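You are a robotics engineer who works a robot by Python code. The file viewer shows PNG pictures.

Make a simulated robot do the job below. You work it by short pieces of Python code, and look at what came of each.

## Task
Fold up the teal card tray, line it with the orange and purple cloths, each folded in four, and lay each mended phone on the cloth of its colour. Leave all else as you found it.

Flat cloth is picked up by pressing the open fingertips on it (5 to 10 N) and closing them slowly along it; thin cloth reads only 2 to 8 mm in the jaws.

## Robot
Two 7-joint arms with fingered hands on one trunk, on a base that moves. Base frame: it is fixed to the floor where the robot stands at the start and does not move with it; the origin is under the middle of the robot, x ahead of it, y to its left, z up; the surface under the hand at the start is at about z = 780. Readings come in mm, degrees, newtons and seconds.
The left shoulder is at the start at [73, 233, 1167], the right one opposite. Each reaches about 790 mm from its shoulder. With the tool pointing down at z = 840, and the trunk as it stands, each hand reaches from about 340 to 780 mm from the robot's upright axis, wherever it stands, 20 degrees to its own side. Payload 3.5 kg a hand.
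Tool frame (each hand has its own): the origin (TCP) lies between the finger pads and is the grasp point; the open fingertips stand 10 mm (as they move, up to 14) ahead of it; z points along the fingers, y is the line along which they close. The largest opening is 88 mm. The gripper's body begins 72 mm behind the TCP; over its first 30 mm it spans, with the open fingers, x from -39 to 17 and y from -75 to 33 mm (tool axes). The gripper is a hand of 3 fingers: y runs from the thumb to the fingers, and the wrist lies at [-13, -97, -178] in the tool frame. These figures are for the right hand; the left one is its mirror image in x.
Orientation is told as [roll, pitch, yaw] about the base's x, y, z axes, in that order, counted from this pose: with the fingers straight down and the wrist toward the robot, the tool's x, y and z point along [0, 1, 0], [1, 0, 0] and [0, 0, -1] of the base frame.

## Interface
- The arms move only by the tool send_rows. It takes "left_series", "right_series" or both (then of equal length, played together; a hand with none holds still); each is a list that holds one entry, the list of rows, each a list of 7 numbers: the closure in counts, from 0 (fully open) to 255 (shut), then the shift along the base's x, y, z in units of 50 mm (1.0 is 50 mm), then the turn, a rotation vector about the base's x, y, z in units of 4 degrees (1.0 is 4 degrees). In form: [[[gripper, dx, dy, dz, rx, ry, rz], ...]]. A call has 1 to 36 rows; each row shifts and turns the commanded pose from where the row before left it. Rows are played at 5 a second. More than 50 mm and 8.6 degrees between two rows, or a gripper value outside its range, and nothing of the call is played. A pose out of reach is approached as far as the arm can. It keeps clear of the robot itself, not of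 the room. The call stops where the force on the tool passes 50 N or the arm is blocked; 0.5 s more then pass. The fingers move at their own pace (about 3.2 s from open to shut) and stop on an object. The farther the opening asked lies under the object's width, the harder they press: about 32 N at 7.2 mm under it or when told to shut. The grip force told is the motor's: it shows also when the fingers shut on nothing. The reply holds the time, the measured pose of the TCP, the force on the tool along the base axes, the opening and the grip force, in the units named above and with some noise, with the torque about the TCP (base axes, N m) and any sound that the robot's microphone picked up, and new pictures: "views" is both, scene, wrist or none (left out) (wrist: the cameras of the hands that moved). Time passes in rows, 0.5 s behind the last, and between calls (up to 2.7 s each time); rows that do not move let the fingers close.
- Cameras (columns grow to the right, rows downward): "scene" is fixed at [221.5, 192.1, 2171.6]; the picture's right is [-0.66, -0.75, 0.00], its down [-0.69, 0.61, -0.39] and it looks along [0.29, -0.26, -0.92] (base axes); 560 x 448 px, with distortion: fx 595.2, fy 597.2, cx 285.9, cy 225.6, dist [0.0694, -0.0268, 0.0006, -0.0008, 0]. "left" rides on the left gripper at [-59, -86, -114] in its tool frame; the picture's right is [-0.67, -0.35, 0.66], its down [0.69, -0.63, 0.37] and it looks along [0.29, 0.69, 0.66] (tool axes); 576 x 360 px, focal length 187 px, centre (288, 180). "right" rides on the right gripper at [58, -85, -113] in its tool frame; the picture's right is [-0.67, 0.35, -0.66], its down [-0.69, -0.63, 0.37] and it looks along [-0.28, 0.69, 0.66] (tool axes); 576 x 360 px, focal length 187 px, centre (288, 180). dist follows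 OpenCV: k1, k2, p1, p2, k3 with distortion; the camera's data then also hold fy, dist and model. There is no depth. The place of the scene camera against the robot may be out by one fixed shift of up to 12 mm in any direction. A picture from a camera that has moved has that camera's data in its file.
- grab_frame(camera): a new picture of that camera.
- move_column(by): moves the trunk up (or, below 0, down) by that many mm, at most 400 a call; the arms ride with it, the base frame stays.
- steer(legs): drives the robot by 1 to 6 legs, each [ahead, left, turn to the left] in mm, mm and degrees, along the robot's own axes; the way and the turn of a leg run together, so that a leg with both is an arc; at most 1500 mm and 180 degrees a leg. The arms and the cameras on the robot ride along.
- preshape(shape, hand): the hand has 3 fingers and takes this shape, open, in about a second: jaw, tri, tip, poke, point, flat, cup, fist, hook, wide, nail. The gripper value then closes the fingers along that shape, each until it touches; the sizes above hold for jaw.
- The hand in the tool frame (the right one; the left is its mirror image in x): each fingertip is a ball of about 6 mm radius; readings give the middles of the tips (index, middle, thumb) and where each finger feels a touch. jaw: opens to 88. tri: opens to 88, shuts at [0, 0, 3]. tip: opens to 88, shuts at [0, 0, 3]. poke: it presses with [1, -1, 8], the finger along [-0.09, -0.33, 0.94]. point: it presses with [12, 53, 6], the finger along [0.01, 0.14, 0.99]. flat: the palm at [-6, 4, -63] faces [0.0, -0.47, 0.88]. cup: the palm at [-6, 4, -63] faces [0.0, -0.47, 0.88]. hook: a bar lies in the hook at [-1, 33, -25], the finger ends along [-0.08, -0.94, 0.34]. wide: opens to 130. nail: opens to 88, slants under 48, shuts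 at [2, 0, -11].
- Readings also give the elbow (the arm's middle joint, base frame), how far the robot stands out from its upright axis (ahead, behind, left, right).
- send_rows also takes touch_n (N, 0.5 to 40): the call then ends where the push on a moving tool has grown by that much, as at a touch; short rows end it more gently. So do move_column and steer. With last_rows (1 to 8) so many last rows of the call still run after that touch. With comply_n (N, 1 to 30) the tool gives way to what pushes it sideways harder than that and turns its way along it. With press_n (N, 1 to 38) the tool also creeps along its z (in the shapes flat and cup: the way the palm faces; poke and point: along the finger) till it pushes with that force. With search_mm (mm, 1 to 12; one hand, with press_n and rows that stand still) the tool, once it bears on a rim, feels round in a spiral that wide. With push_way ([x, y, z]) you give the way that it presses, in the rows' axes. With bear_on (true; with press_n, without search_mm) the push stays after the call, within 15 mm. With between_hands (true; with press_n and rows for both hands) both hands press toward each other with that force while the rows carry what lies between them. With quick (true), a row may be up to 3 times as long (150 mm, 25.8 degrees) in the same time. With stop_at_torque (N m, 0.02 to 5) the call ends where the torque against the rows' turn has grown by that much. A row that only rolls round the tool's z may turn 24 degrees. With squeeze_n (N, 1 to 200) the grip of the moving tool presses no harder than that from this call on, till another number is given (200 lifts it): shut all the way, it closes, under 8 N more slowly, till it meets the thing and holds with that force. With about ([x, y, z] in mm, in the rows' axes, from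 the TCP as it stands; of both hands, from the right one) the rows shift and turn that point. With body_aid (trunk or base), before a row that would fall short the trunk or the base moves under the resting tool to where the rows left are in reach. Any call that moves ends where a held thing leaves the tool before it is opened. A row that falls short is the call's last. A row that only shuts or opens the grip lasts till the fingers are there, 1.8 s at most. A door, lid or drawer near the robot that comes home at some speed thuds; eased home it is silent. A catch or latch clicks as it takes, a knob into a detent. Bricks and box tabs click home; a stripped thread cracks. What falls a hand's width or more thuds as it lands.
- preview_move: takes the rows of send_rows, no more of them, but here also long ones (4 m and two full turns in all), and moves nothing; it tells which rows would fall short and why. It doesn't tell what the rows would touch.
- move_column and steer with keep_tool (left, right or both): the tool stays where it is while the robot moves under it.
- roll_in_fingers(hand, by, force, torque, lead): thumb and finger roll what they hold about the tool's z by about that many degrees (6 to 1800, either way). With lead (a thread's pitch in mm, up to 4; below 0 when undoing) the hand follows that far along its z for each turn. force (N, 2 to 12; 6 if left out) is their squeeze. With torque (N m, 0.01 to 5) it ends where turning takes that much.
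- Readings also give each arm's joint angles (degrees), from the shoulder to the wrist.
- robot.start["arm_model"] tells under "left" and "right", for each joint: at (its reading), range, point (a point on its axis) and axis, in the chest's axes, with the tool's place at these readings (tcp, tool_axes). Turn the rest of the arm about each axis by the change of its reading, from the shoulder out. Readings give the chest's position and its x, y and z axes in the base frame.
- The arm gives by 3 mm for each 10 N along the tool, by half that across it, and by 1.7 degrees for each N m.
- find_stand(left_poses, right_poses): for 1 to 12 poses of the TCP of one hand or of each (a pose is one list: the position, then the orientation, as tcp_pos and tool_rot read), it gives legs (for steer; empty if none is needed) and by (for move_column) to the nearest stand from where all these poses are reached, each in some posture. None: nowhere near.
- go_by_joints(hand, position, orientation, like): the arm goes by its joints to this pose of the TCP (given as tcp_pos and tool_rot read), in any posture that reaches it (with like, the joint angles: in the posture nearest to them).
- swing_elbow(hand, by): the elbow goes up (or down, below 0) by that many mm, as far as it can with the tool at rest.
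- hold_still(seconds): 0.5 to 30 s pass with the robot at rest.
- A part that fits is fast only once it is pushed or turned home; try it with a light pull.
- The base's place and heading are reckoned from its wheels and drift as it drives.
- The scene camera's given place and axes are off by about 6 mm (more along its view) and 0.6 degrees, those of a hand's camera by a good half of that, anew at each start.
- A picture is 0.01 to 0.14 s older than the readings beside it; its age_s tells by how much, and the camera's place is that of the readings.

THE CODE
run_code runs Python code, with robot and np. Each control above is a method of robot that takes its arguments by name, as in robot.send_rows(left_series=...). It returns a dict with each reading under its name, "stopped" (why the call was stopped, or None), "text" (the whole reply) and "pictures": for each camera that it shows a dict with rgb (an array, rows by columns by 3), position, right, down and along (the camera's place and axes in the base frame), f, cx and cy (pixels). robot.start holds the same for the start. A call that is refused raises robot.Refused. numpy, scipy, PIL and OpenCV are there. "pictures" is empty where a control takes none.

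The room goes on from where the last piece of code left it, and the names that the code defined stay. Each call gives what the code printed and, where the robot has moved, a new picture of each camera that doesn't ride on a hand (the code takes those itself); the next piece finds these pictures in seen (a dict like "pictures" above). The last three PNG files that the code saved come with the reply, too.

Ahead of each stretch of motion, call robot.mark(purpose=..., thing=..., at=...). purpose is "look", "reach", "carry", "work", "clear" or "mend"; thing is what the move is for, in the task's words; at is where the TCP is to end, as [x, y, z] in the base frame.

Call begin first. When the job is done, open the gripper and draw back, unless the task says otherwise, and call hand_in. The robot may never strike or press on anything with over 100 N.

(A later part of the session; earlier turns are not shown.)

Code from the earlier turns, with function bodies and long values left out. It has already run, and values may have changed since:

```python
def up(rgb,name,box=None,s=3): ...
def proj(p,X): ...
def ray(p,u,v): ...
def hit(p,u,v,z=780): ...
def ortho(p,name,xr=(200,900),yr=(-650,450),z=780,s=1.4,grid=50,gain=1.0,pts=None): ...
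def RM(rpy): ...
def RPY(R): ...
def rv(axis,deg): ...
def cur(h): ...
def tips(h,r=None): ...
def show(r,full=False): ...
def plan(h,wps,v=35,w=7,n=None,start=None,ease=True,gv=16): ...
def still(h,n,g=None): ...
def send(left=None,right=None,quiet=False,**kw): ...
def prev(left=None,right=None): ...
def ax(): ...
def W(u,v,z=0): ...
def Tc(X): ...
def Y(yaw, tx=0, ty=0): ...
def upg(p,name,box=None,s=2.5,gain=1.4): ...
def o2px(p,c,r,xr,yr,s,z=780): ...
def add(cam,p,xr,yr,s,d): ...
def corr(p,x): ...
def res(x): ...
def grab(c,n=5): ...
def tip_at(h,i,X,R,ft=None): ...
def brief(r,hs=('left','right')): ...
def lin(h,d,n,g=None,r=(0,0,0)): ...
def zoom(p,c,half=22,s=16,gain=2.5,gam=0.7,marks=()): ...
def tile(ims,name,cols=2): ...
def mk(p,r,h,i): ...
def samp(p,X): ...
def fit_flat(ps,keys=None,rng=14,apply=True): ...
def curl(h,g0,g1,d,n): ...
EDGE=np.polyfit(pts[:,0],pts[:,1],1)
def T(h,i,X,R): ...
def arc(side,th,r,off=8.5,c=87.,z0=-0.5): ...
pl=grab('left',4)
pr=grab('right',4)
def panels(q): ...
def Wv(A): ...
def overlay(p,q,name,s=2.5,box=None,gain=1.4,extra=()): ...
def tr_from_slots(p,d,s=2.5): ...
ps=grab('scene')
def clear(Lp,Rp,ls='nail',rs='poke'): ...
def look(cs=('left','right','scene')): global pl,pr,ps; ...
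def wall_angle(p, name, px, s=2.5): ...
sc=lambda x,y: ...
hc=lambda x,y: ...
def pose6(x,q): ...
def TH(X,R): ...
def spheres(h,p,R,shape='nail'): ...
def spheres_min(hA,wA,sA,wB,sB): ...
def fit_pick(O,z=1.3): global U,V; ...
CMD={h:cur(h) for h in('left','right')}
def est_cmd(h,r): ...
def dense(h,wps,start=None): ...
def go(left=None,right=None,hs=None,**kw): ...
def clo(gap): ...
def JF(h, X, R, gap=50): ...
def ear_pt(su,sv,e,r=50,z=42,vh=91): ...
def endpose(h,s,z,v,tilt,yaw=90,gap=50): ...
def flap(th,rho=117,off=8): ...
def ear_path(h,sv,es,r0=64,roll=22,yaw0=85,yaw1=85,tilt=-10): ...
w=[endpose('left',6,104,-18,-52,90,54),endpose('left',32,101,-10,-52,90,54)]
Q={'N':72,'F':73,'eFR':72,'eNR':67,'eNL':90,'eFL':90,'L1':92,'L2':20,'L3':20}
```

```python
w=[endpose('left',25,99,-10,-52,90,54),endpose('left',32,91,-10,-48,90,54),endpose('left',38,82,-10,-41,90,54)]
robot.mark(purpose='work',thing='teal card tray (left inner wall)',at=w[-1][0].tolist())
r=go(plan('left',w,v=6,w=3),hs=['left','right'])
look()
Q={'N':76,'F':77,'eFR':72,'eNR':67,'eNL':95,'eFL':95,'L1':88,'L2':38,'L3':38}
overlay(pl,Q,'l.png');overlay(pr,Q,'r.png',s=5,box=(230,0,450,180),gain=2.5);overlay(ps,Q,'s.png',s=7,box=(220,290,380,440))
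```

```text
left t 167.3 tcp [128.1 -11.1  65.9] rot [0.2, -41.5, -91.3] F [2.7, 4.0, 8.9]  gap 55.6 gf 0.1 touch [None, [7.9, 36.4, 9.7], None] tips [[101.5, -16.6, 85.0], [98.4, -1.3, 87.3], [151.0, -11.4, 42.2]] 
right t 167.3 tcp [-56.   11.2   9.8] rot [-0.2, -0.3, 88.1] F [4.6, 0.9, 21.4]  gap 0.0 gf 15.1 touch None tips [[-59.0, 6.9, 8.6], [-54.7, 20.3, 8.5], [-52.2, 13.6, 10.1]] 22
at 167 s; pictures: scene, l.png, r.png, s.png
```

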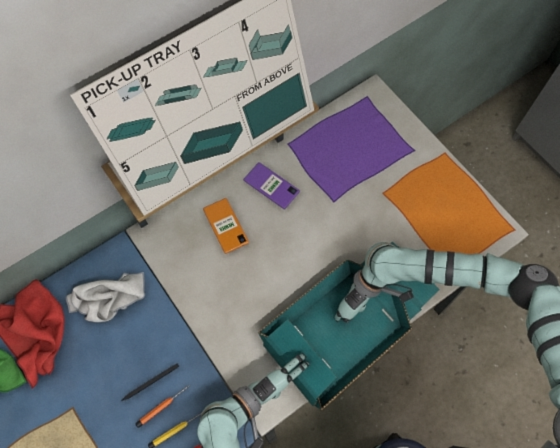

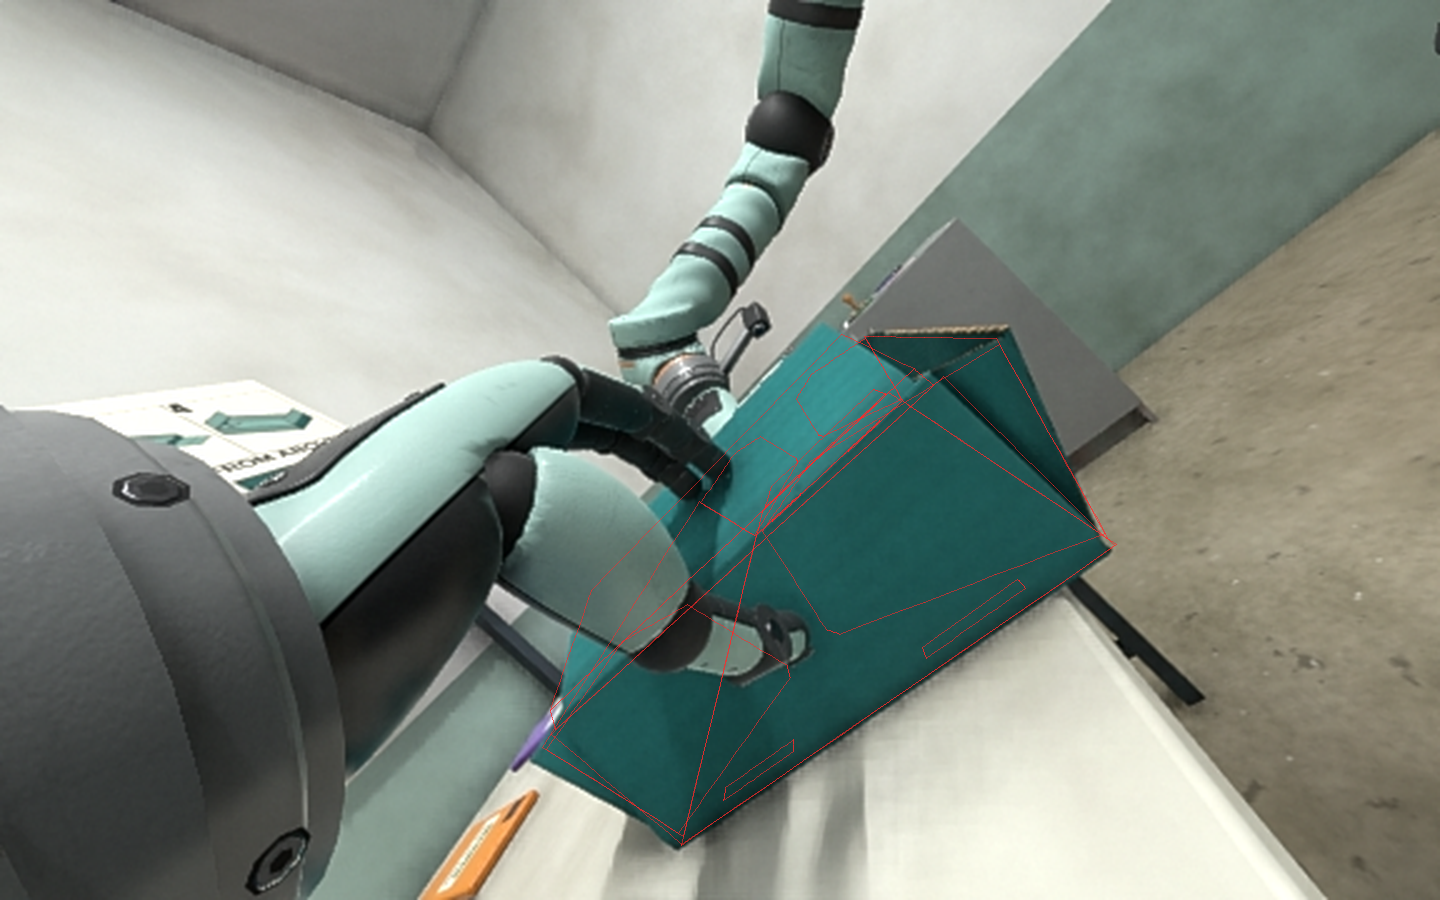

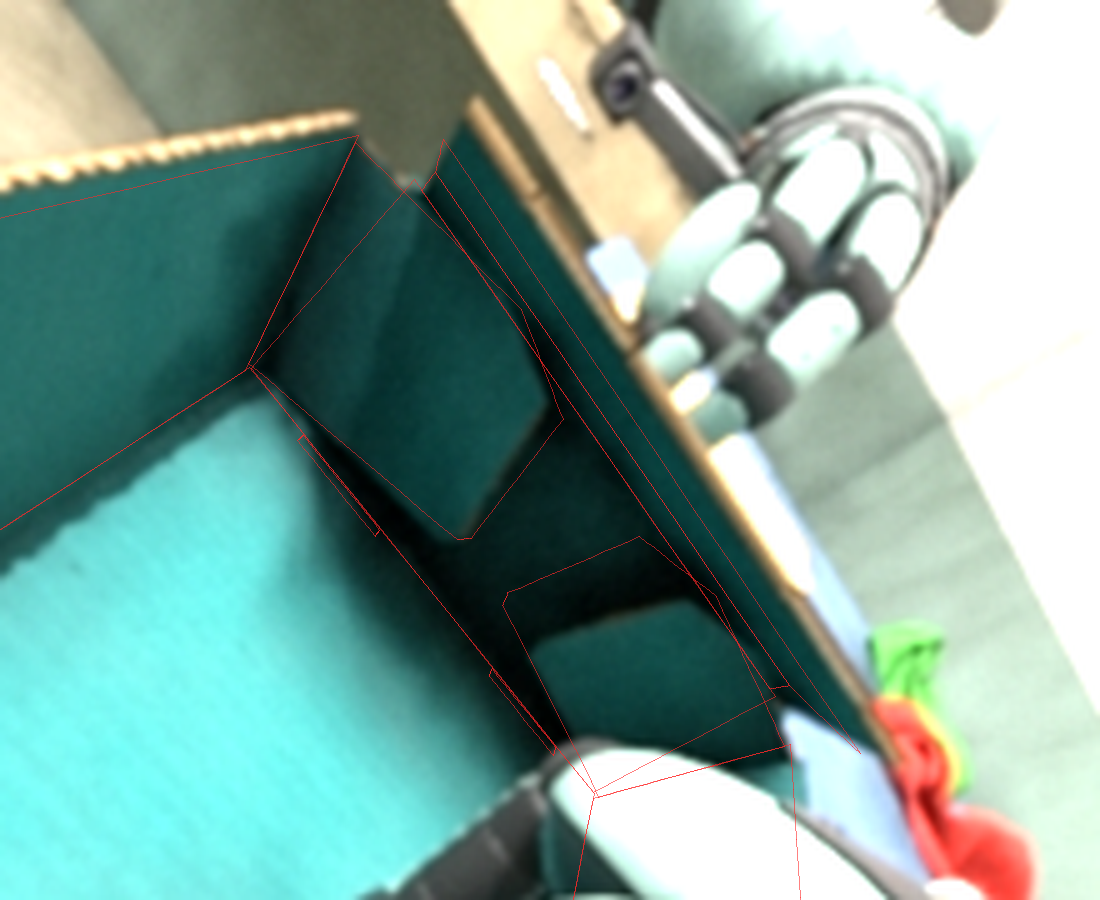

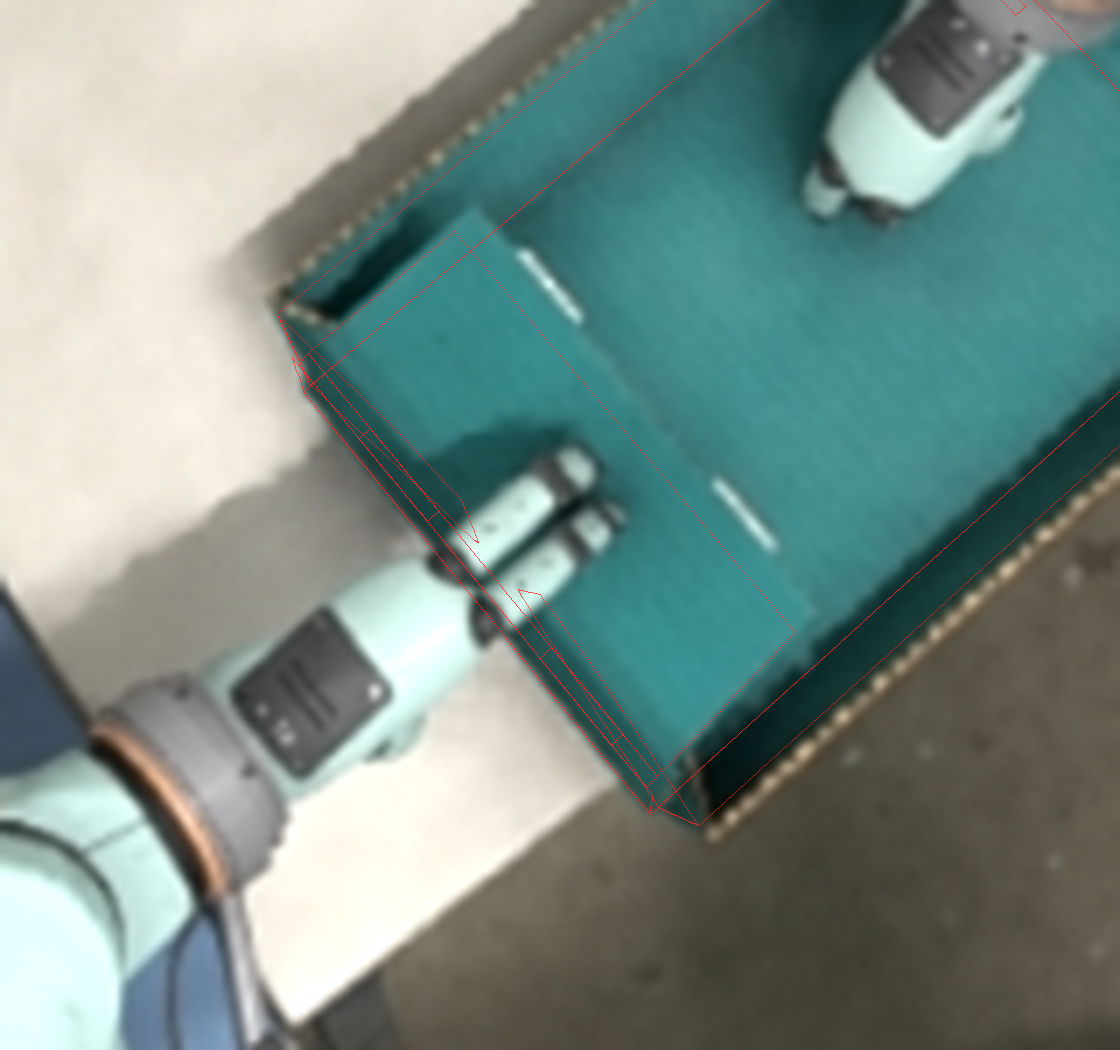

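```python
look()
print(Q)
upg(pl,'a.png'); upg(pr,'b.png'); upg(ps,'c.png',box=(190,210,490,448),s=4.5,gain=1.0)
```

```text
{'N': 76, 'F': 77, 'eFR': 72, 'eNR': 67, 'eNL': 95, 'eFL': 95, 'L1': 88, 'L2': 38, 'L3': 38}
at 167 s; pictures: a.png, b.png, c.png
```

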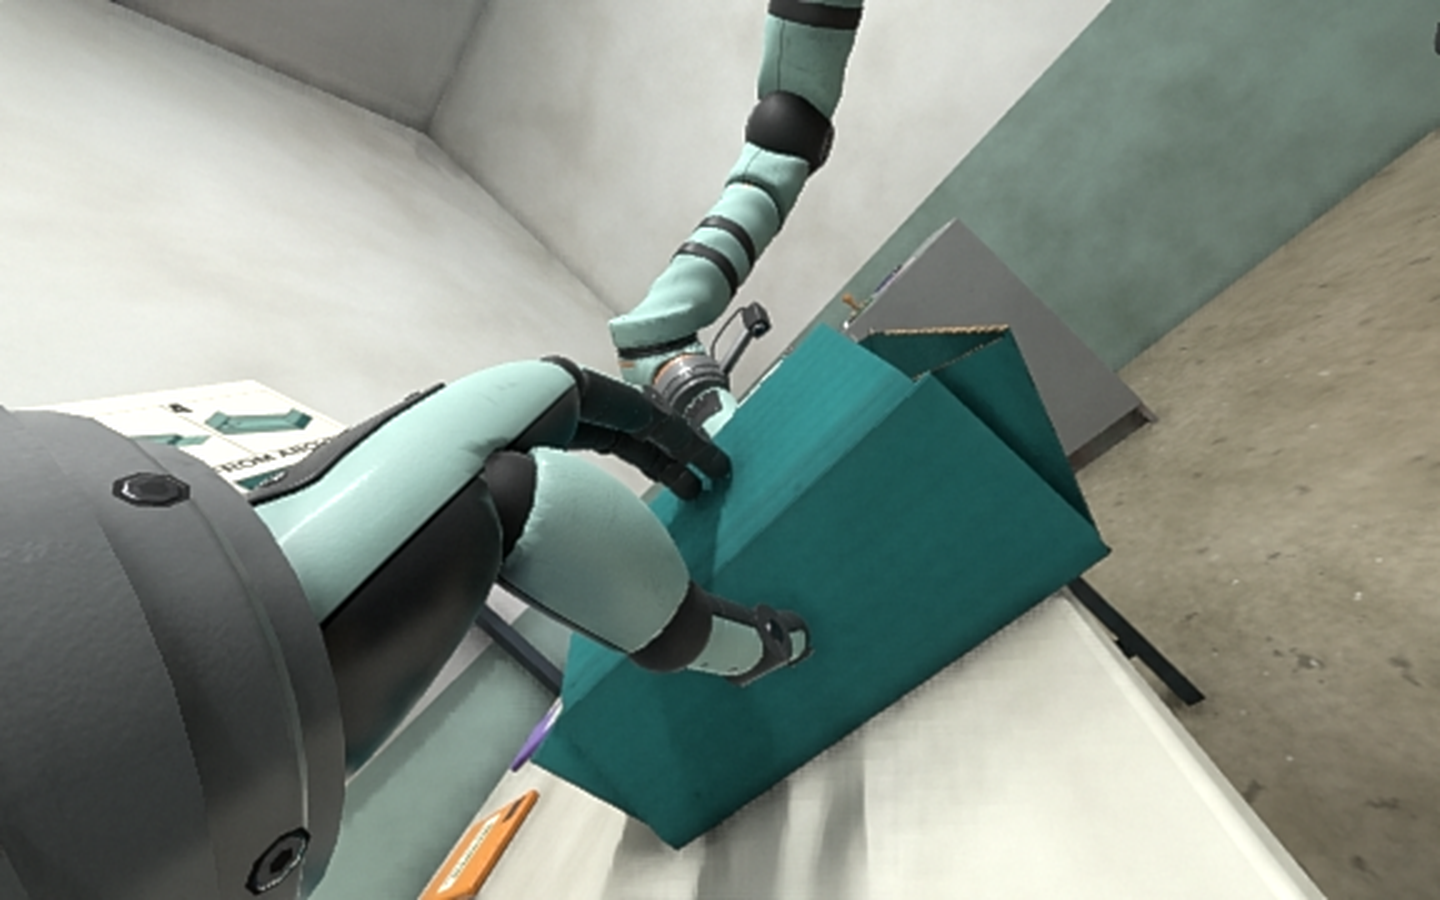

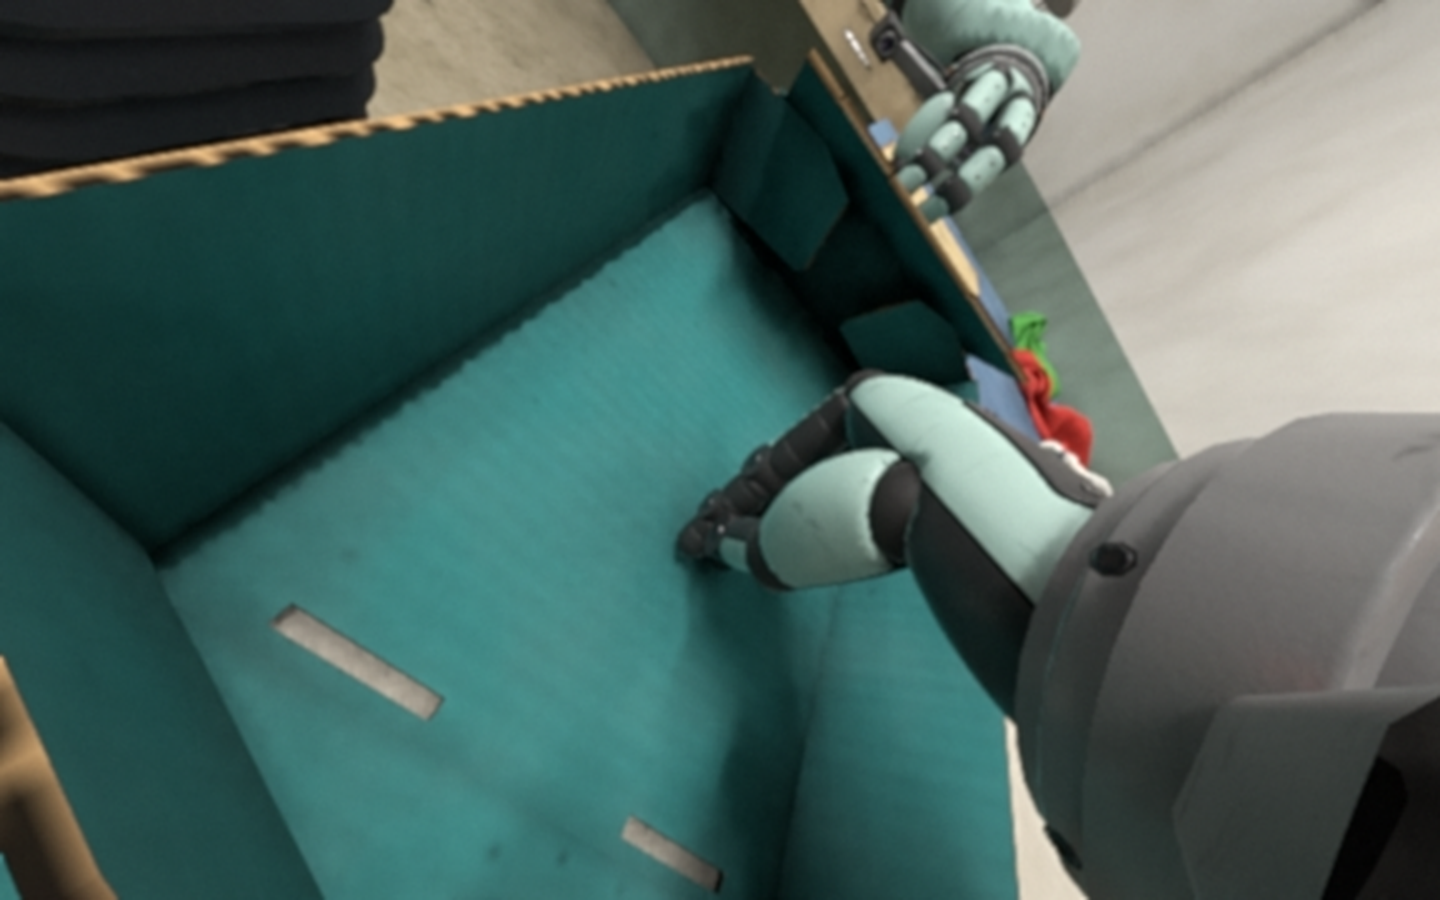

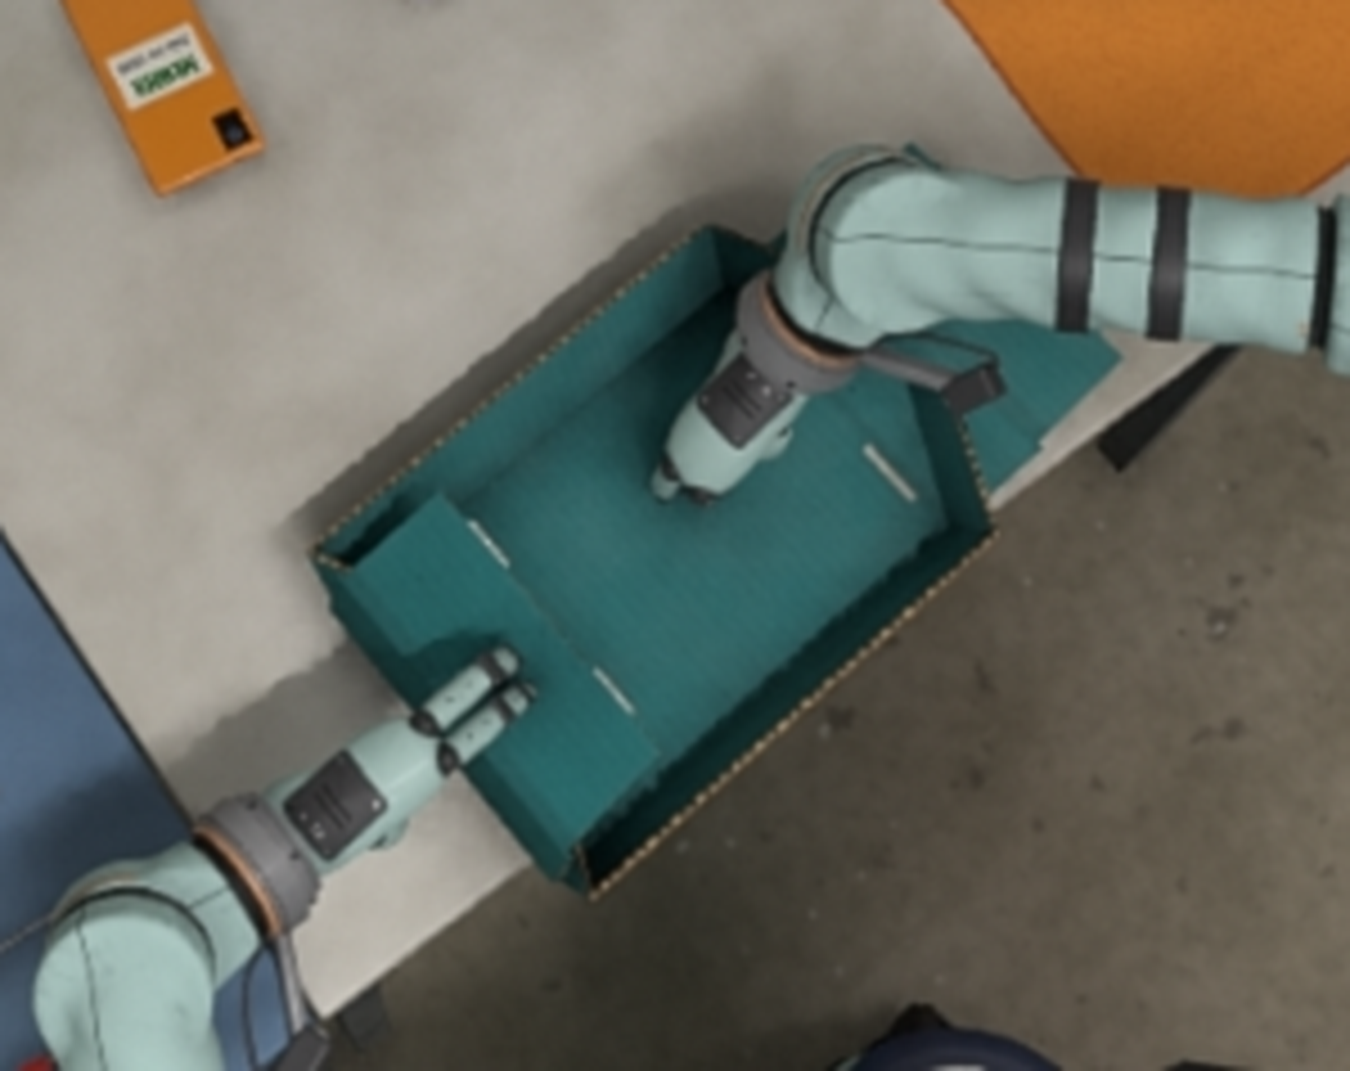

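```python
import inspect
upg(pr,'a.png',box=(260,10,440,190),s=6,gain=2.6)
Q2=dict(Q); Q2.update(N=80,F=80,eNL=103,eFL=122,L1=94,L2=30,L3=35)
overlay(pr,Q2,'b.png',s=6,box=(260,10,440,190),gain=2.6)
overlay(ps,Q2,'c.png',s=7,box=(240,290,380,430),gain=1.5)
```

```text
at 167 s; pictures: a.png, b.png, c.png
```

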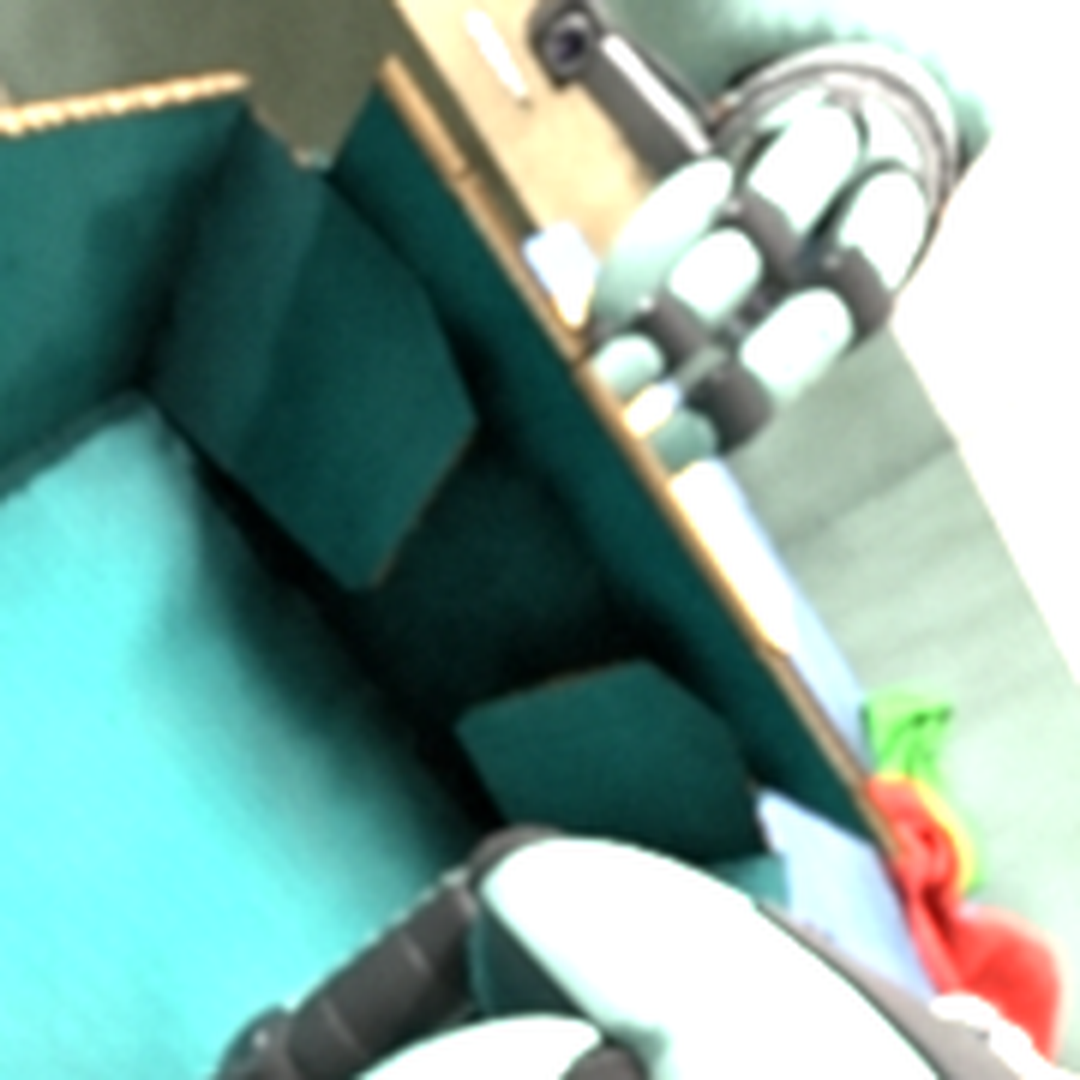

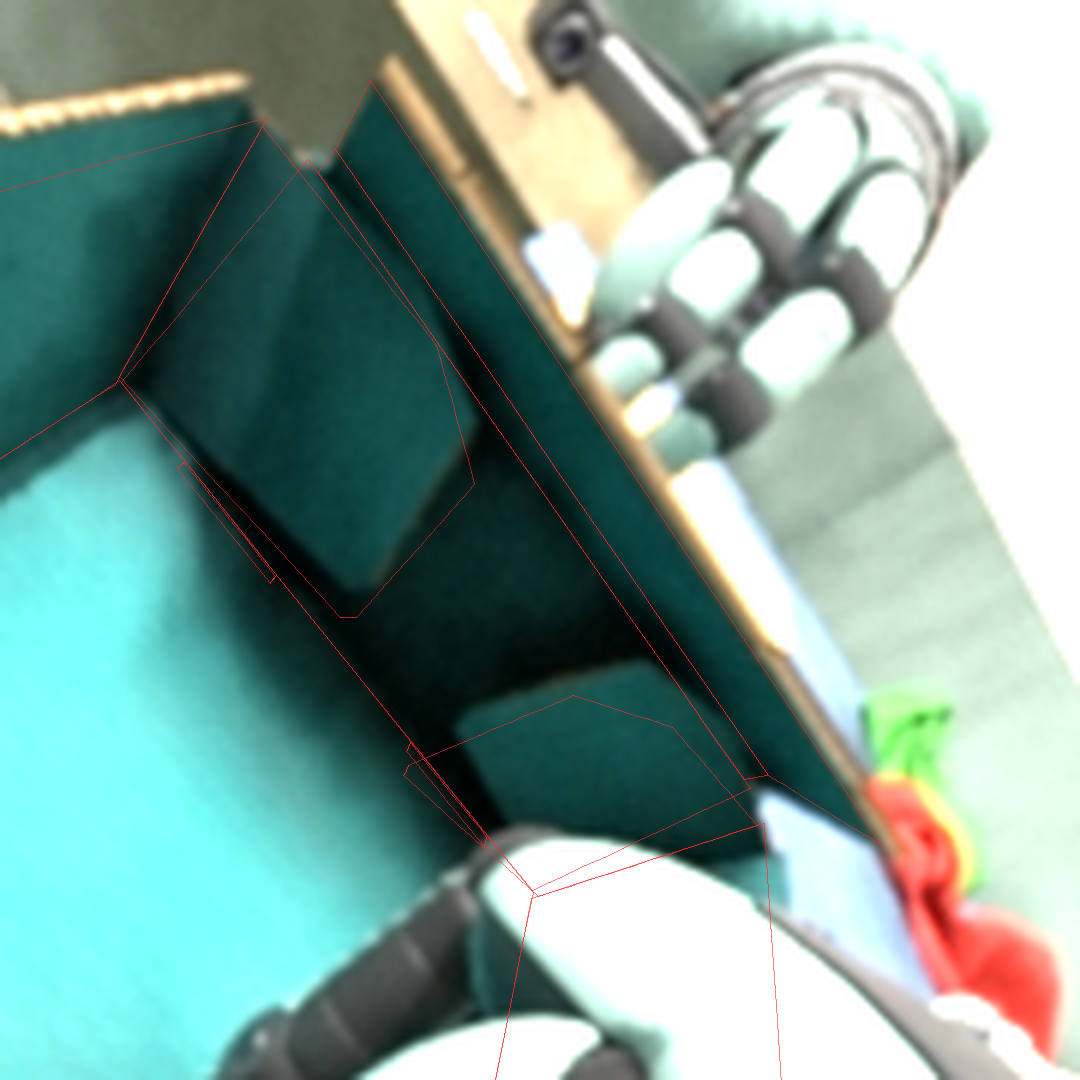

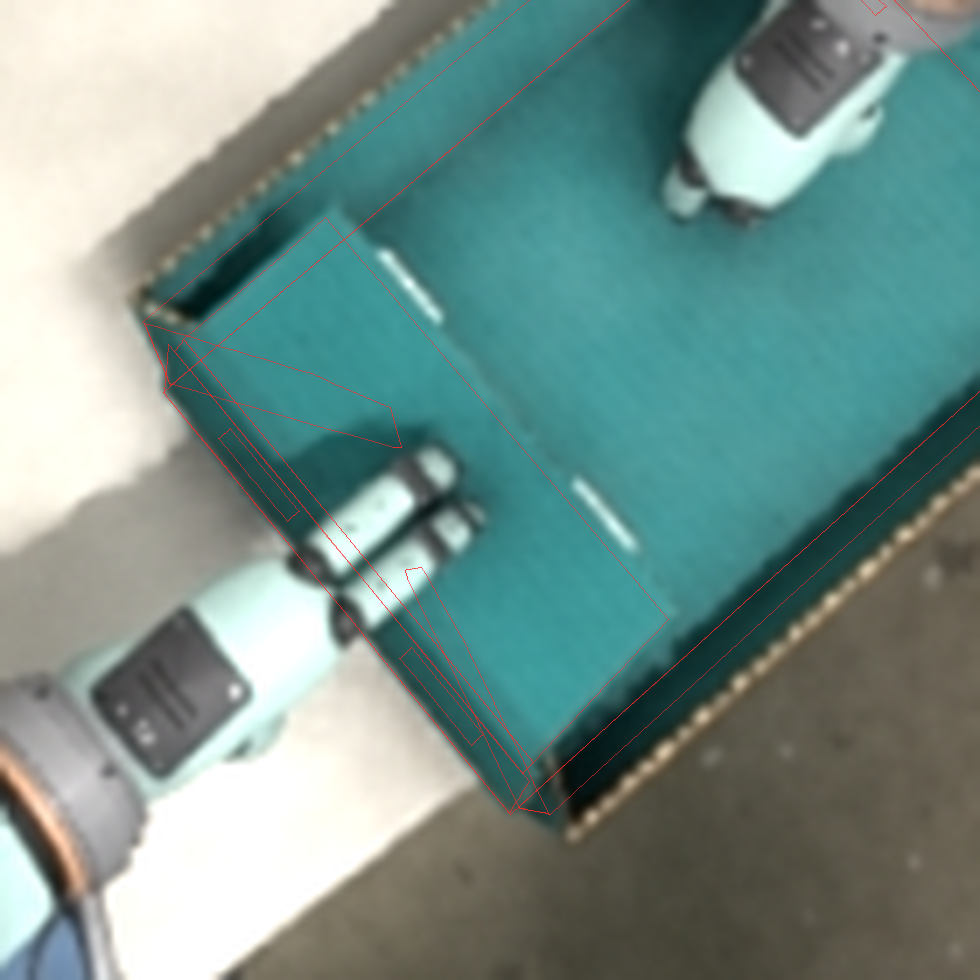

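```python
def thumb(P):
    p,R,g=P; gap=88*(1-g/255); X=Tc(p+R@np.array([0,-gap/2-6,2])); return np.round([138.5-abs(X[0]),X[1],X[2]],1)
for a in [(38,82,-10,-41,90,54),(35,74,-10,-34,90,52),(35,66,-10,-26,90,46),(36,56,-10,-15,90,40),(35,45,-10,-5,90,34),(27,35,-10,0,90,25)]:
    print(a,thumb(endpose('left',*a)))
wp=[endpose('left',35,74,-10,-35,90,50),endpose('left',35,67,-10,-28,90,44)]
print([thumb(w) for w in wp])
robot.mark(purpose='work',thing='teal card tray: left inner wall',at=list(map(float,wp[-1][0])))
rows=plan('left',wp,v=6,w=3,gv=8); print(len(rows))
r=go(left=rows)
look(); upg(pr,'a.png',box=(260,10,440,190),s=5,gain=2.4); upg(pl,'b.png',s=2); upg(ps,'c.png',s=6,box=(240,290,380,430),gain=1.4)
```

```text
(38, 82, -10, -41, 90, 54) [-13.1 -12.   40.2]
(35, 74, -10, -34, 90, 52) [-19.2 -12.   39.9]
(35, 66, -10, -26, 90, 46) [-18.  -12.   42.4]
(36, 56, -10, -15, 90, 40) [-14.7 -12.   44.5]
(35, 45, -10, -5, 90, 34) [-11. -12.  43.]
(27, 35, -10, 0, 90, 25) [-10. -12.  37.]
[array([-16.9, -12. ,  40.1]), array([-15.4, -12. ,  42.5])]
7
left t 169.2 tcp [131.5 -11.   65.6] rot [0.2, -29.5, -91.1] F [2.0, 9.1, 16.8]  gap 49.4 gf 13.6 touch [[-8.0, 34.2, 8.9], [8.2, 35.5, 8.9], None] tips [[102.0, -16.3, 78.5], [99.6, -1.4, 80.7], [155.2, -10.9, 49.3]]
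at 169 s; pictures: scene, a.png, b.png, c.png
```

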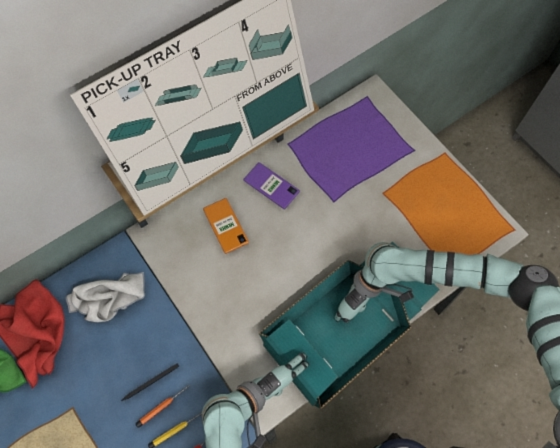

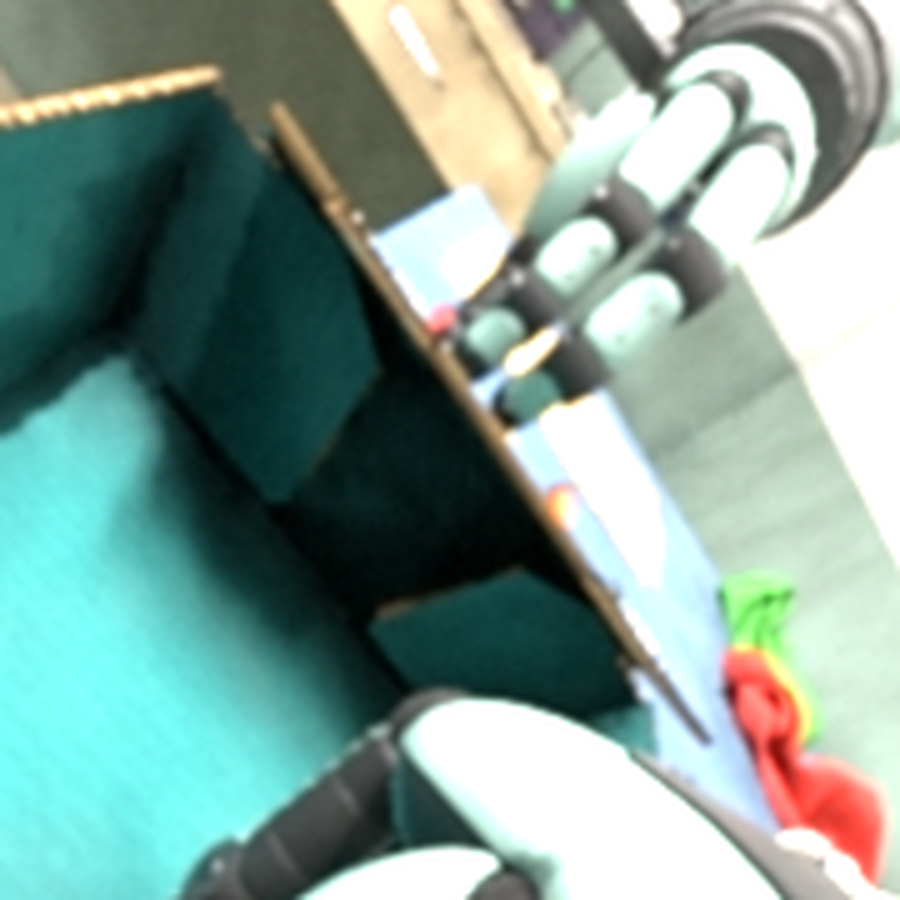

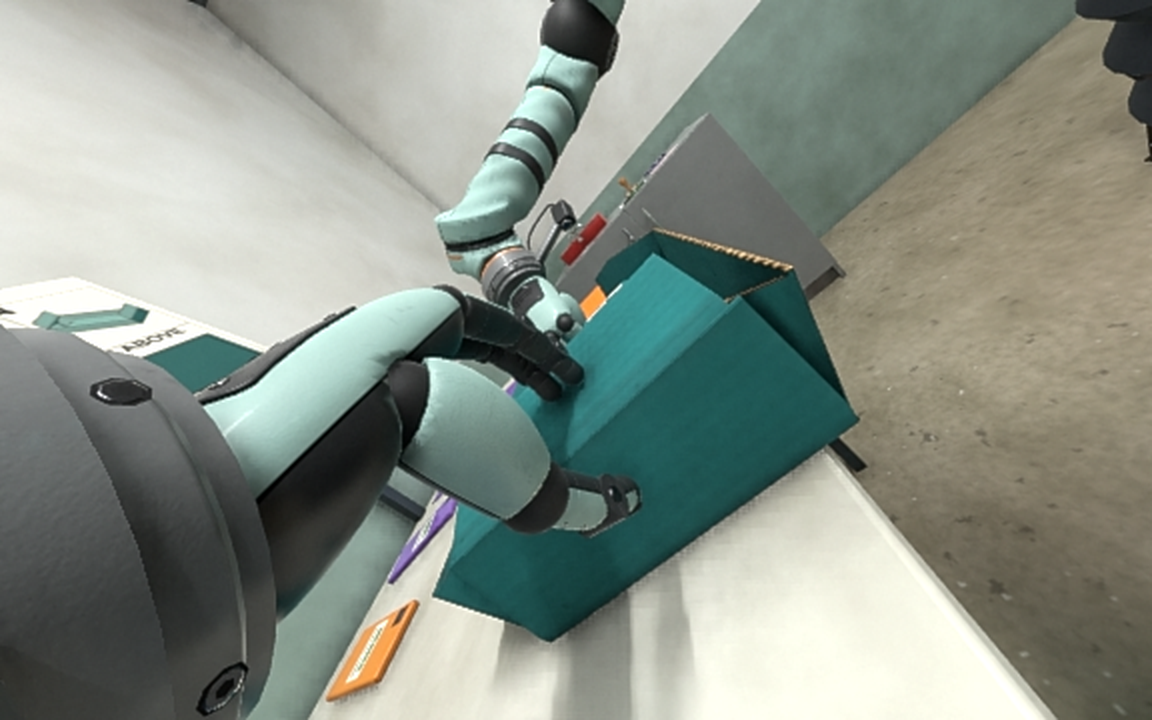

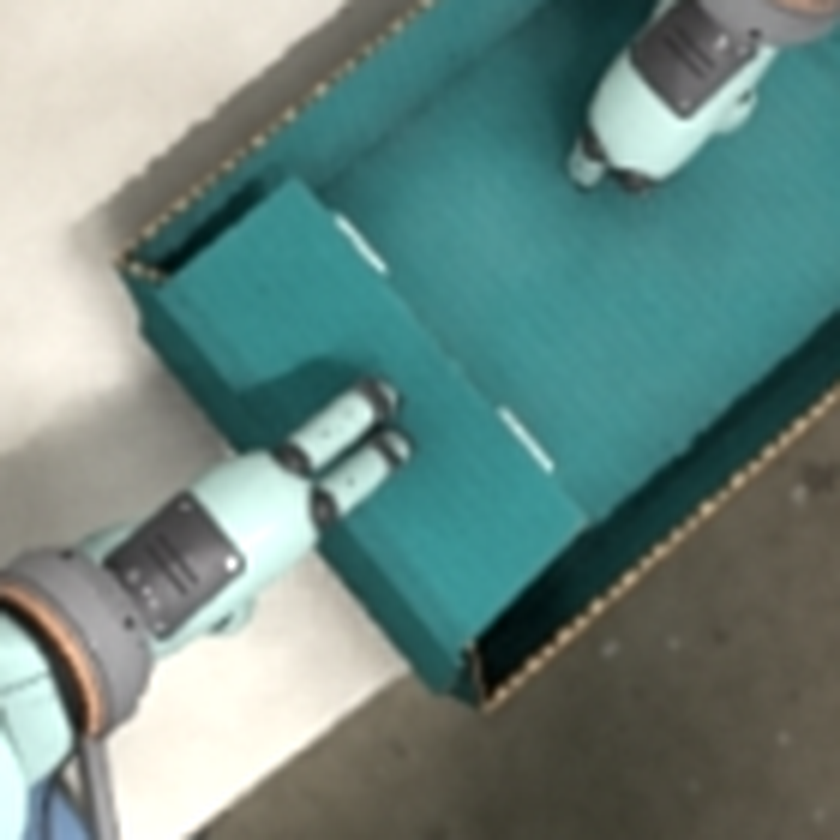

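```python
wp=[endpose('left',35,58,-10,-21,90,44)]
print([thumb(w) for w in wp])
robot.mark(purpose='work',thing='teal card tray: left inner wall',at=list(map(float,wp[-1][0])))
rows=plan('left',wp,v=3,w=2,gv=8); print(len(rows))
r=go(left=rows,touch_n=10)
look(); upg(pr,'a.png',box=(260,10,440,190),s=5,gain=2.4); upg(pl,'b.png',s=2); upg(ps,'c.png',s=6,box=(240,290,380,430),gain=1.4)
```

```text
[array([-18. , -12. ,  39.8])]
6
left t 170.5 tcp [128.5 -10.5  67.3] rot [0.4, -27.8, -91.3] F [-0.5, 1.5, 8.2]  gap 42.1 gf 0.1 touch [None, [8.1, 27.3, 11.7], None] tips [[105.0, -15.2, 76.4], [101.7, -1.4, 76.5], [153.3, -10.2, 52.0]] 
  >> ["stopped in row 4 (left hand): the force on the tool changed by as much as was asked; the commanded pose now lies on the row's line, as far along as the tool got"]
at 171 s; pictures: scene, a.png, b.png, c.png
```

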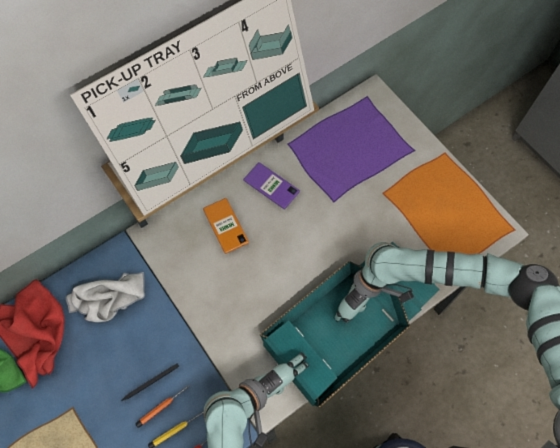

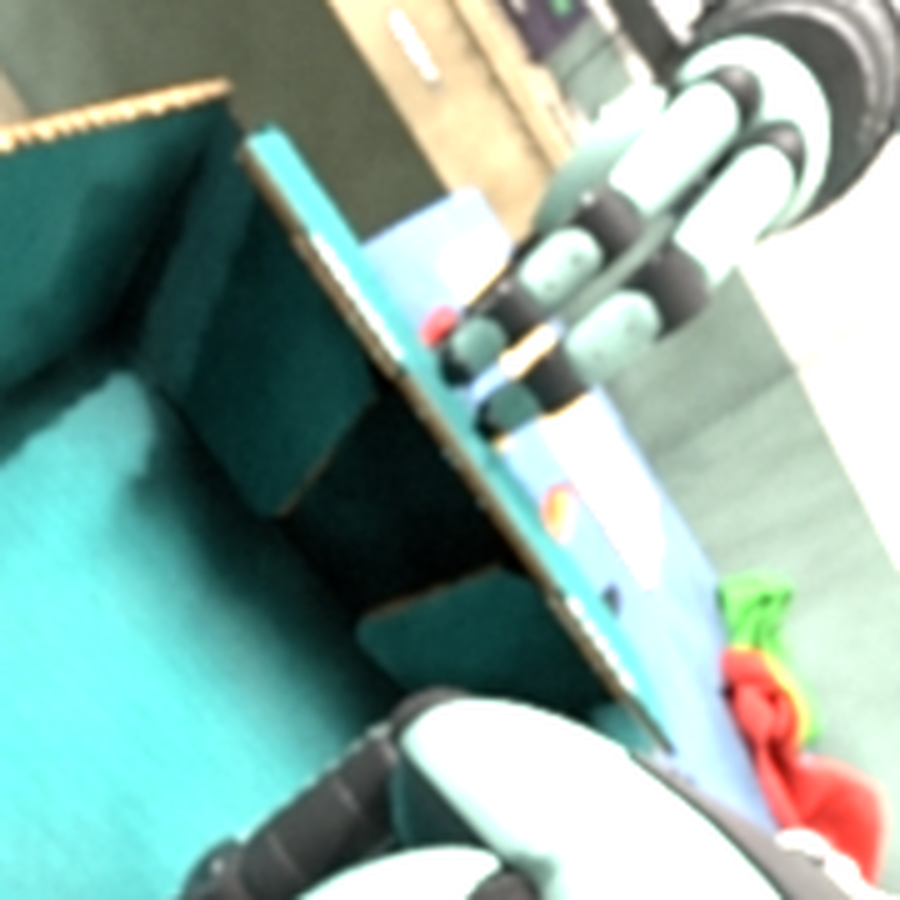

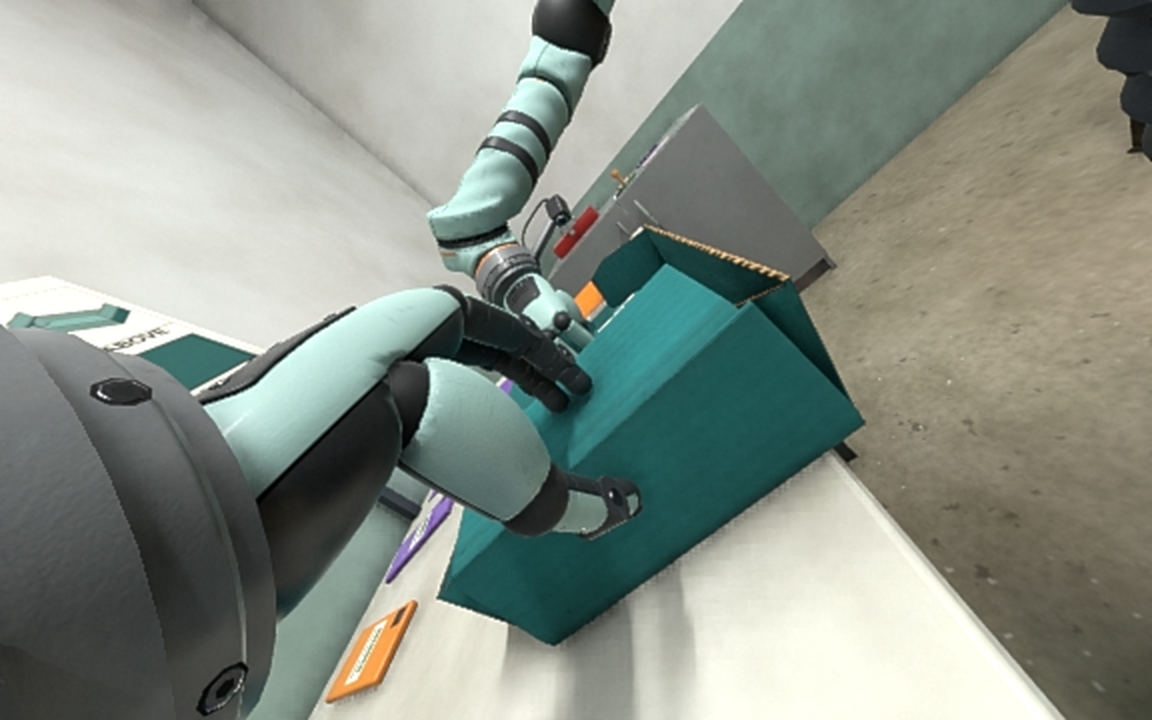

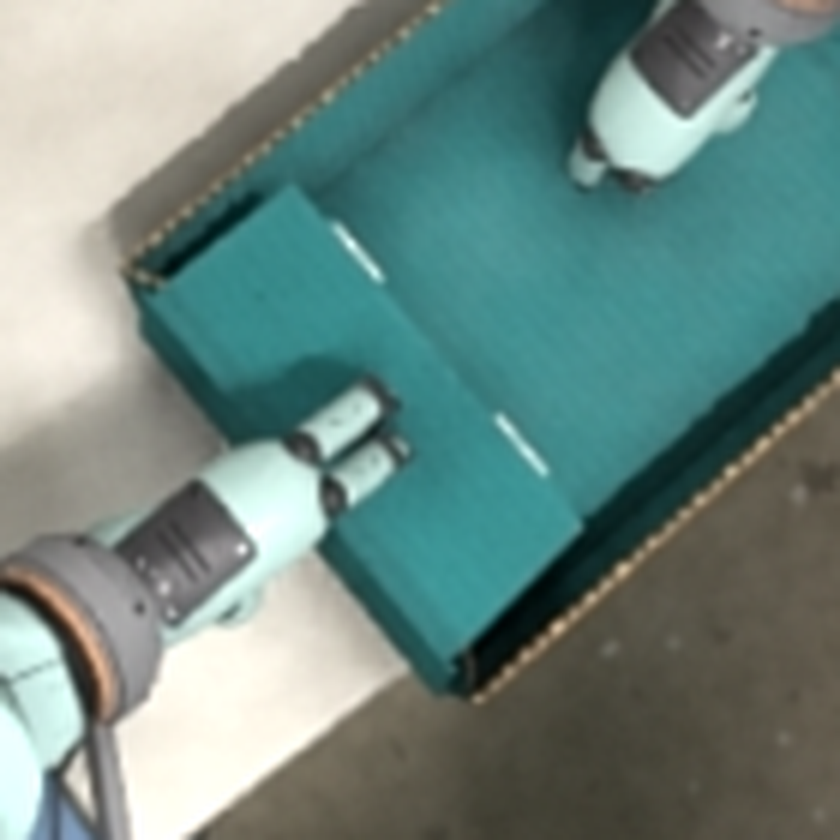

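```python
print(Tc(CMD['left'][0]),RPY(CMD['left'][1]))
wp=[endpose('left',36,60,-10,-20,90,42)]
print([thumb(w) for w in wp])
robot.mark(purpose='work',thing='teal card tray: left inner wall',at=list(map(float,wp[-1][0])))
rows=plan('left',wp,v=4,w=2,gv=8); print(len(rows))
r=go(left=rows)
look(); upg(pr,'a.png',box=(260,10,440,190),s=5,gain=2.4); upg(pl,'b.png',s=2); upg(ps,'c.png',s=6,box=(240,290,380,430),gain=1.4)
```

```text
[127.8 -10.4  65. ] [  0.4 -27.8 -91.3]
[array([-15.4, -12. ,  43.4])]
6
left t 172.2 tcp [130.3 -11.   61.6] rot [0.2, -20.4, -91.0] F [4.4, 2.7, 19.3]  gap 44.2 gf 0.0 touch [[-7.1, 26.8, 9.3], [8.8, 28.0, 8.7], None] tips [[101.9, -15.8, 69.0], [101.6, -1.9, 68.9], [155.8, -11.3, 50.2]]
at 172 s; pictures: scene, a.png, b.png, c.png
```

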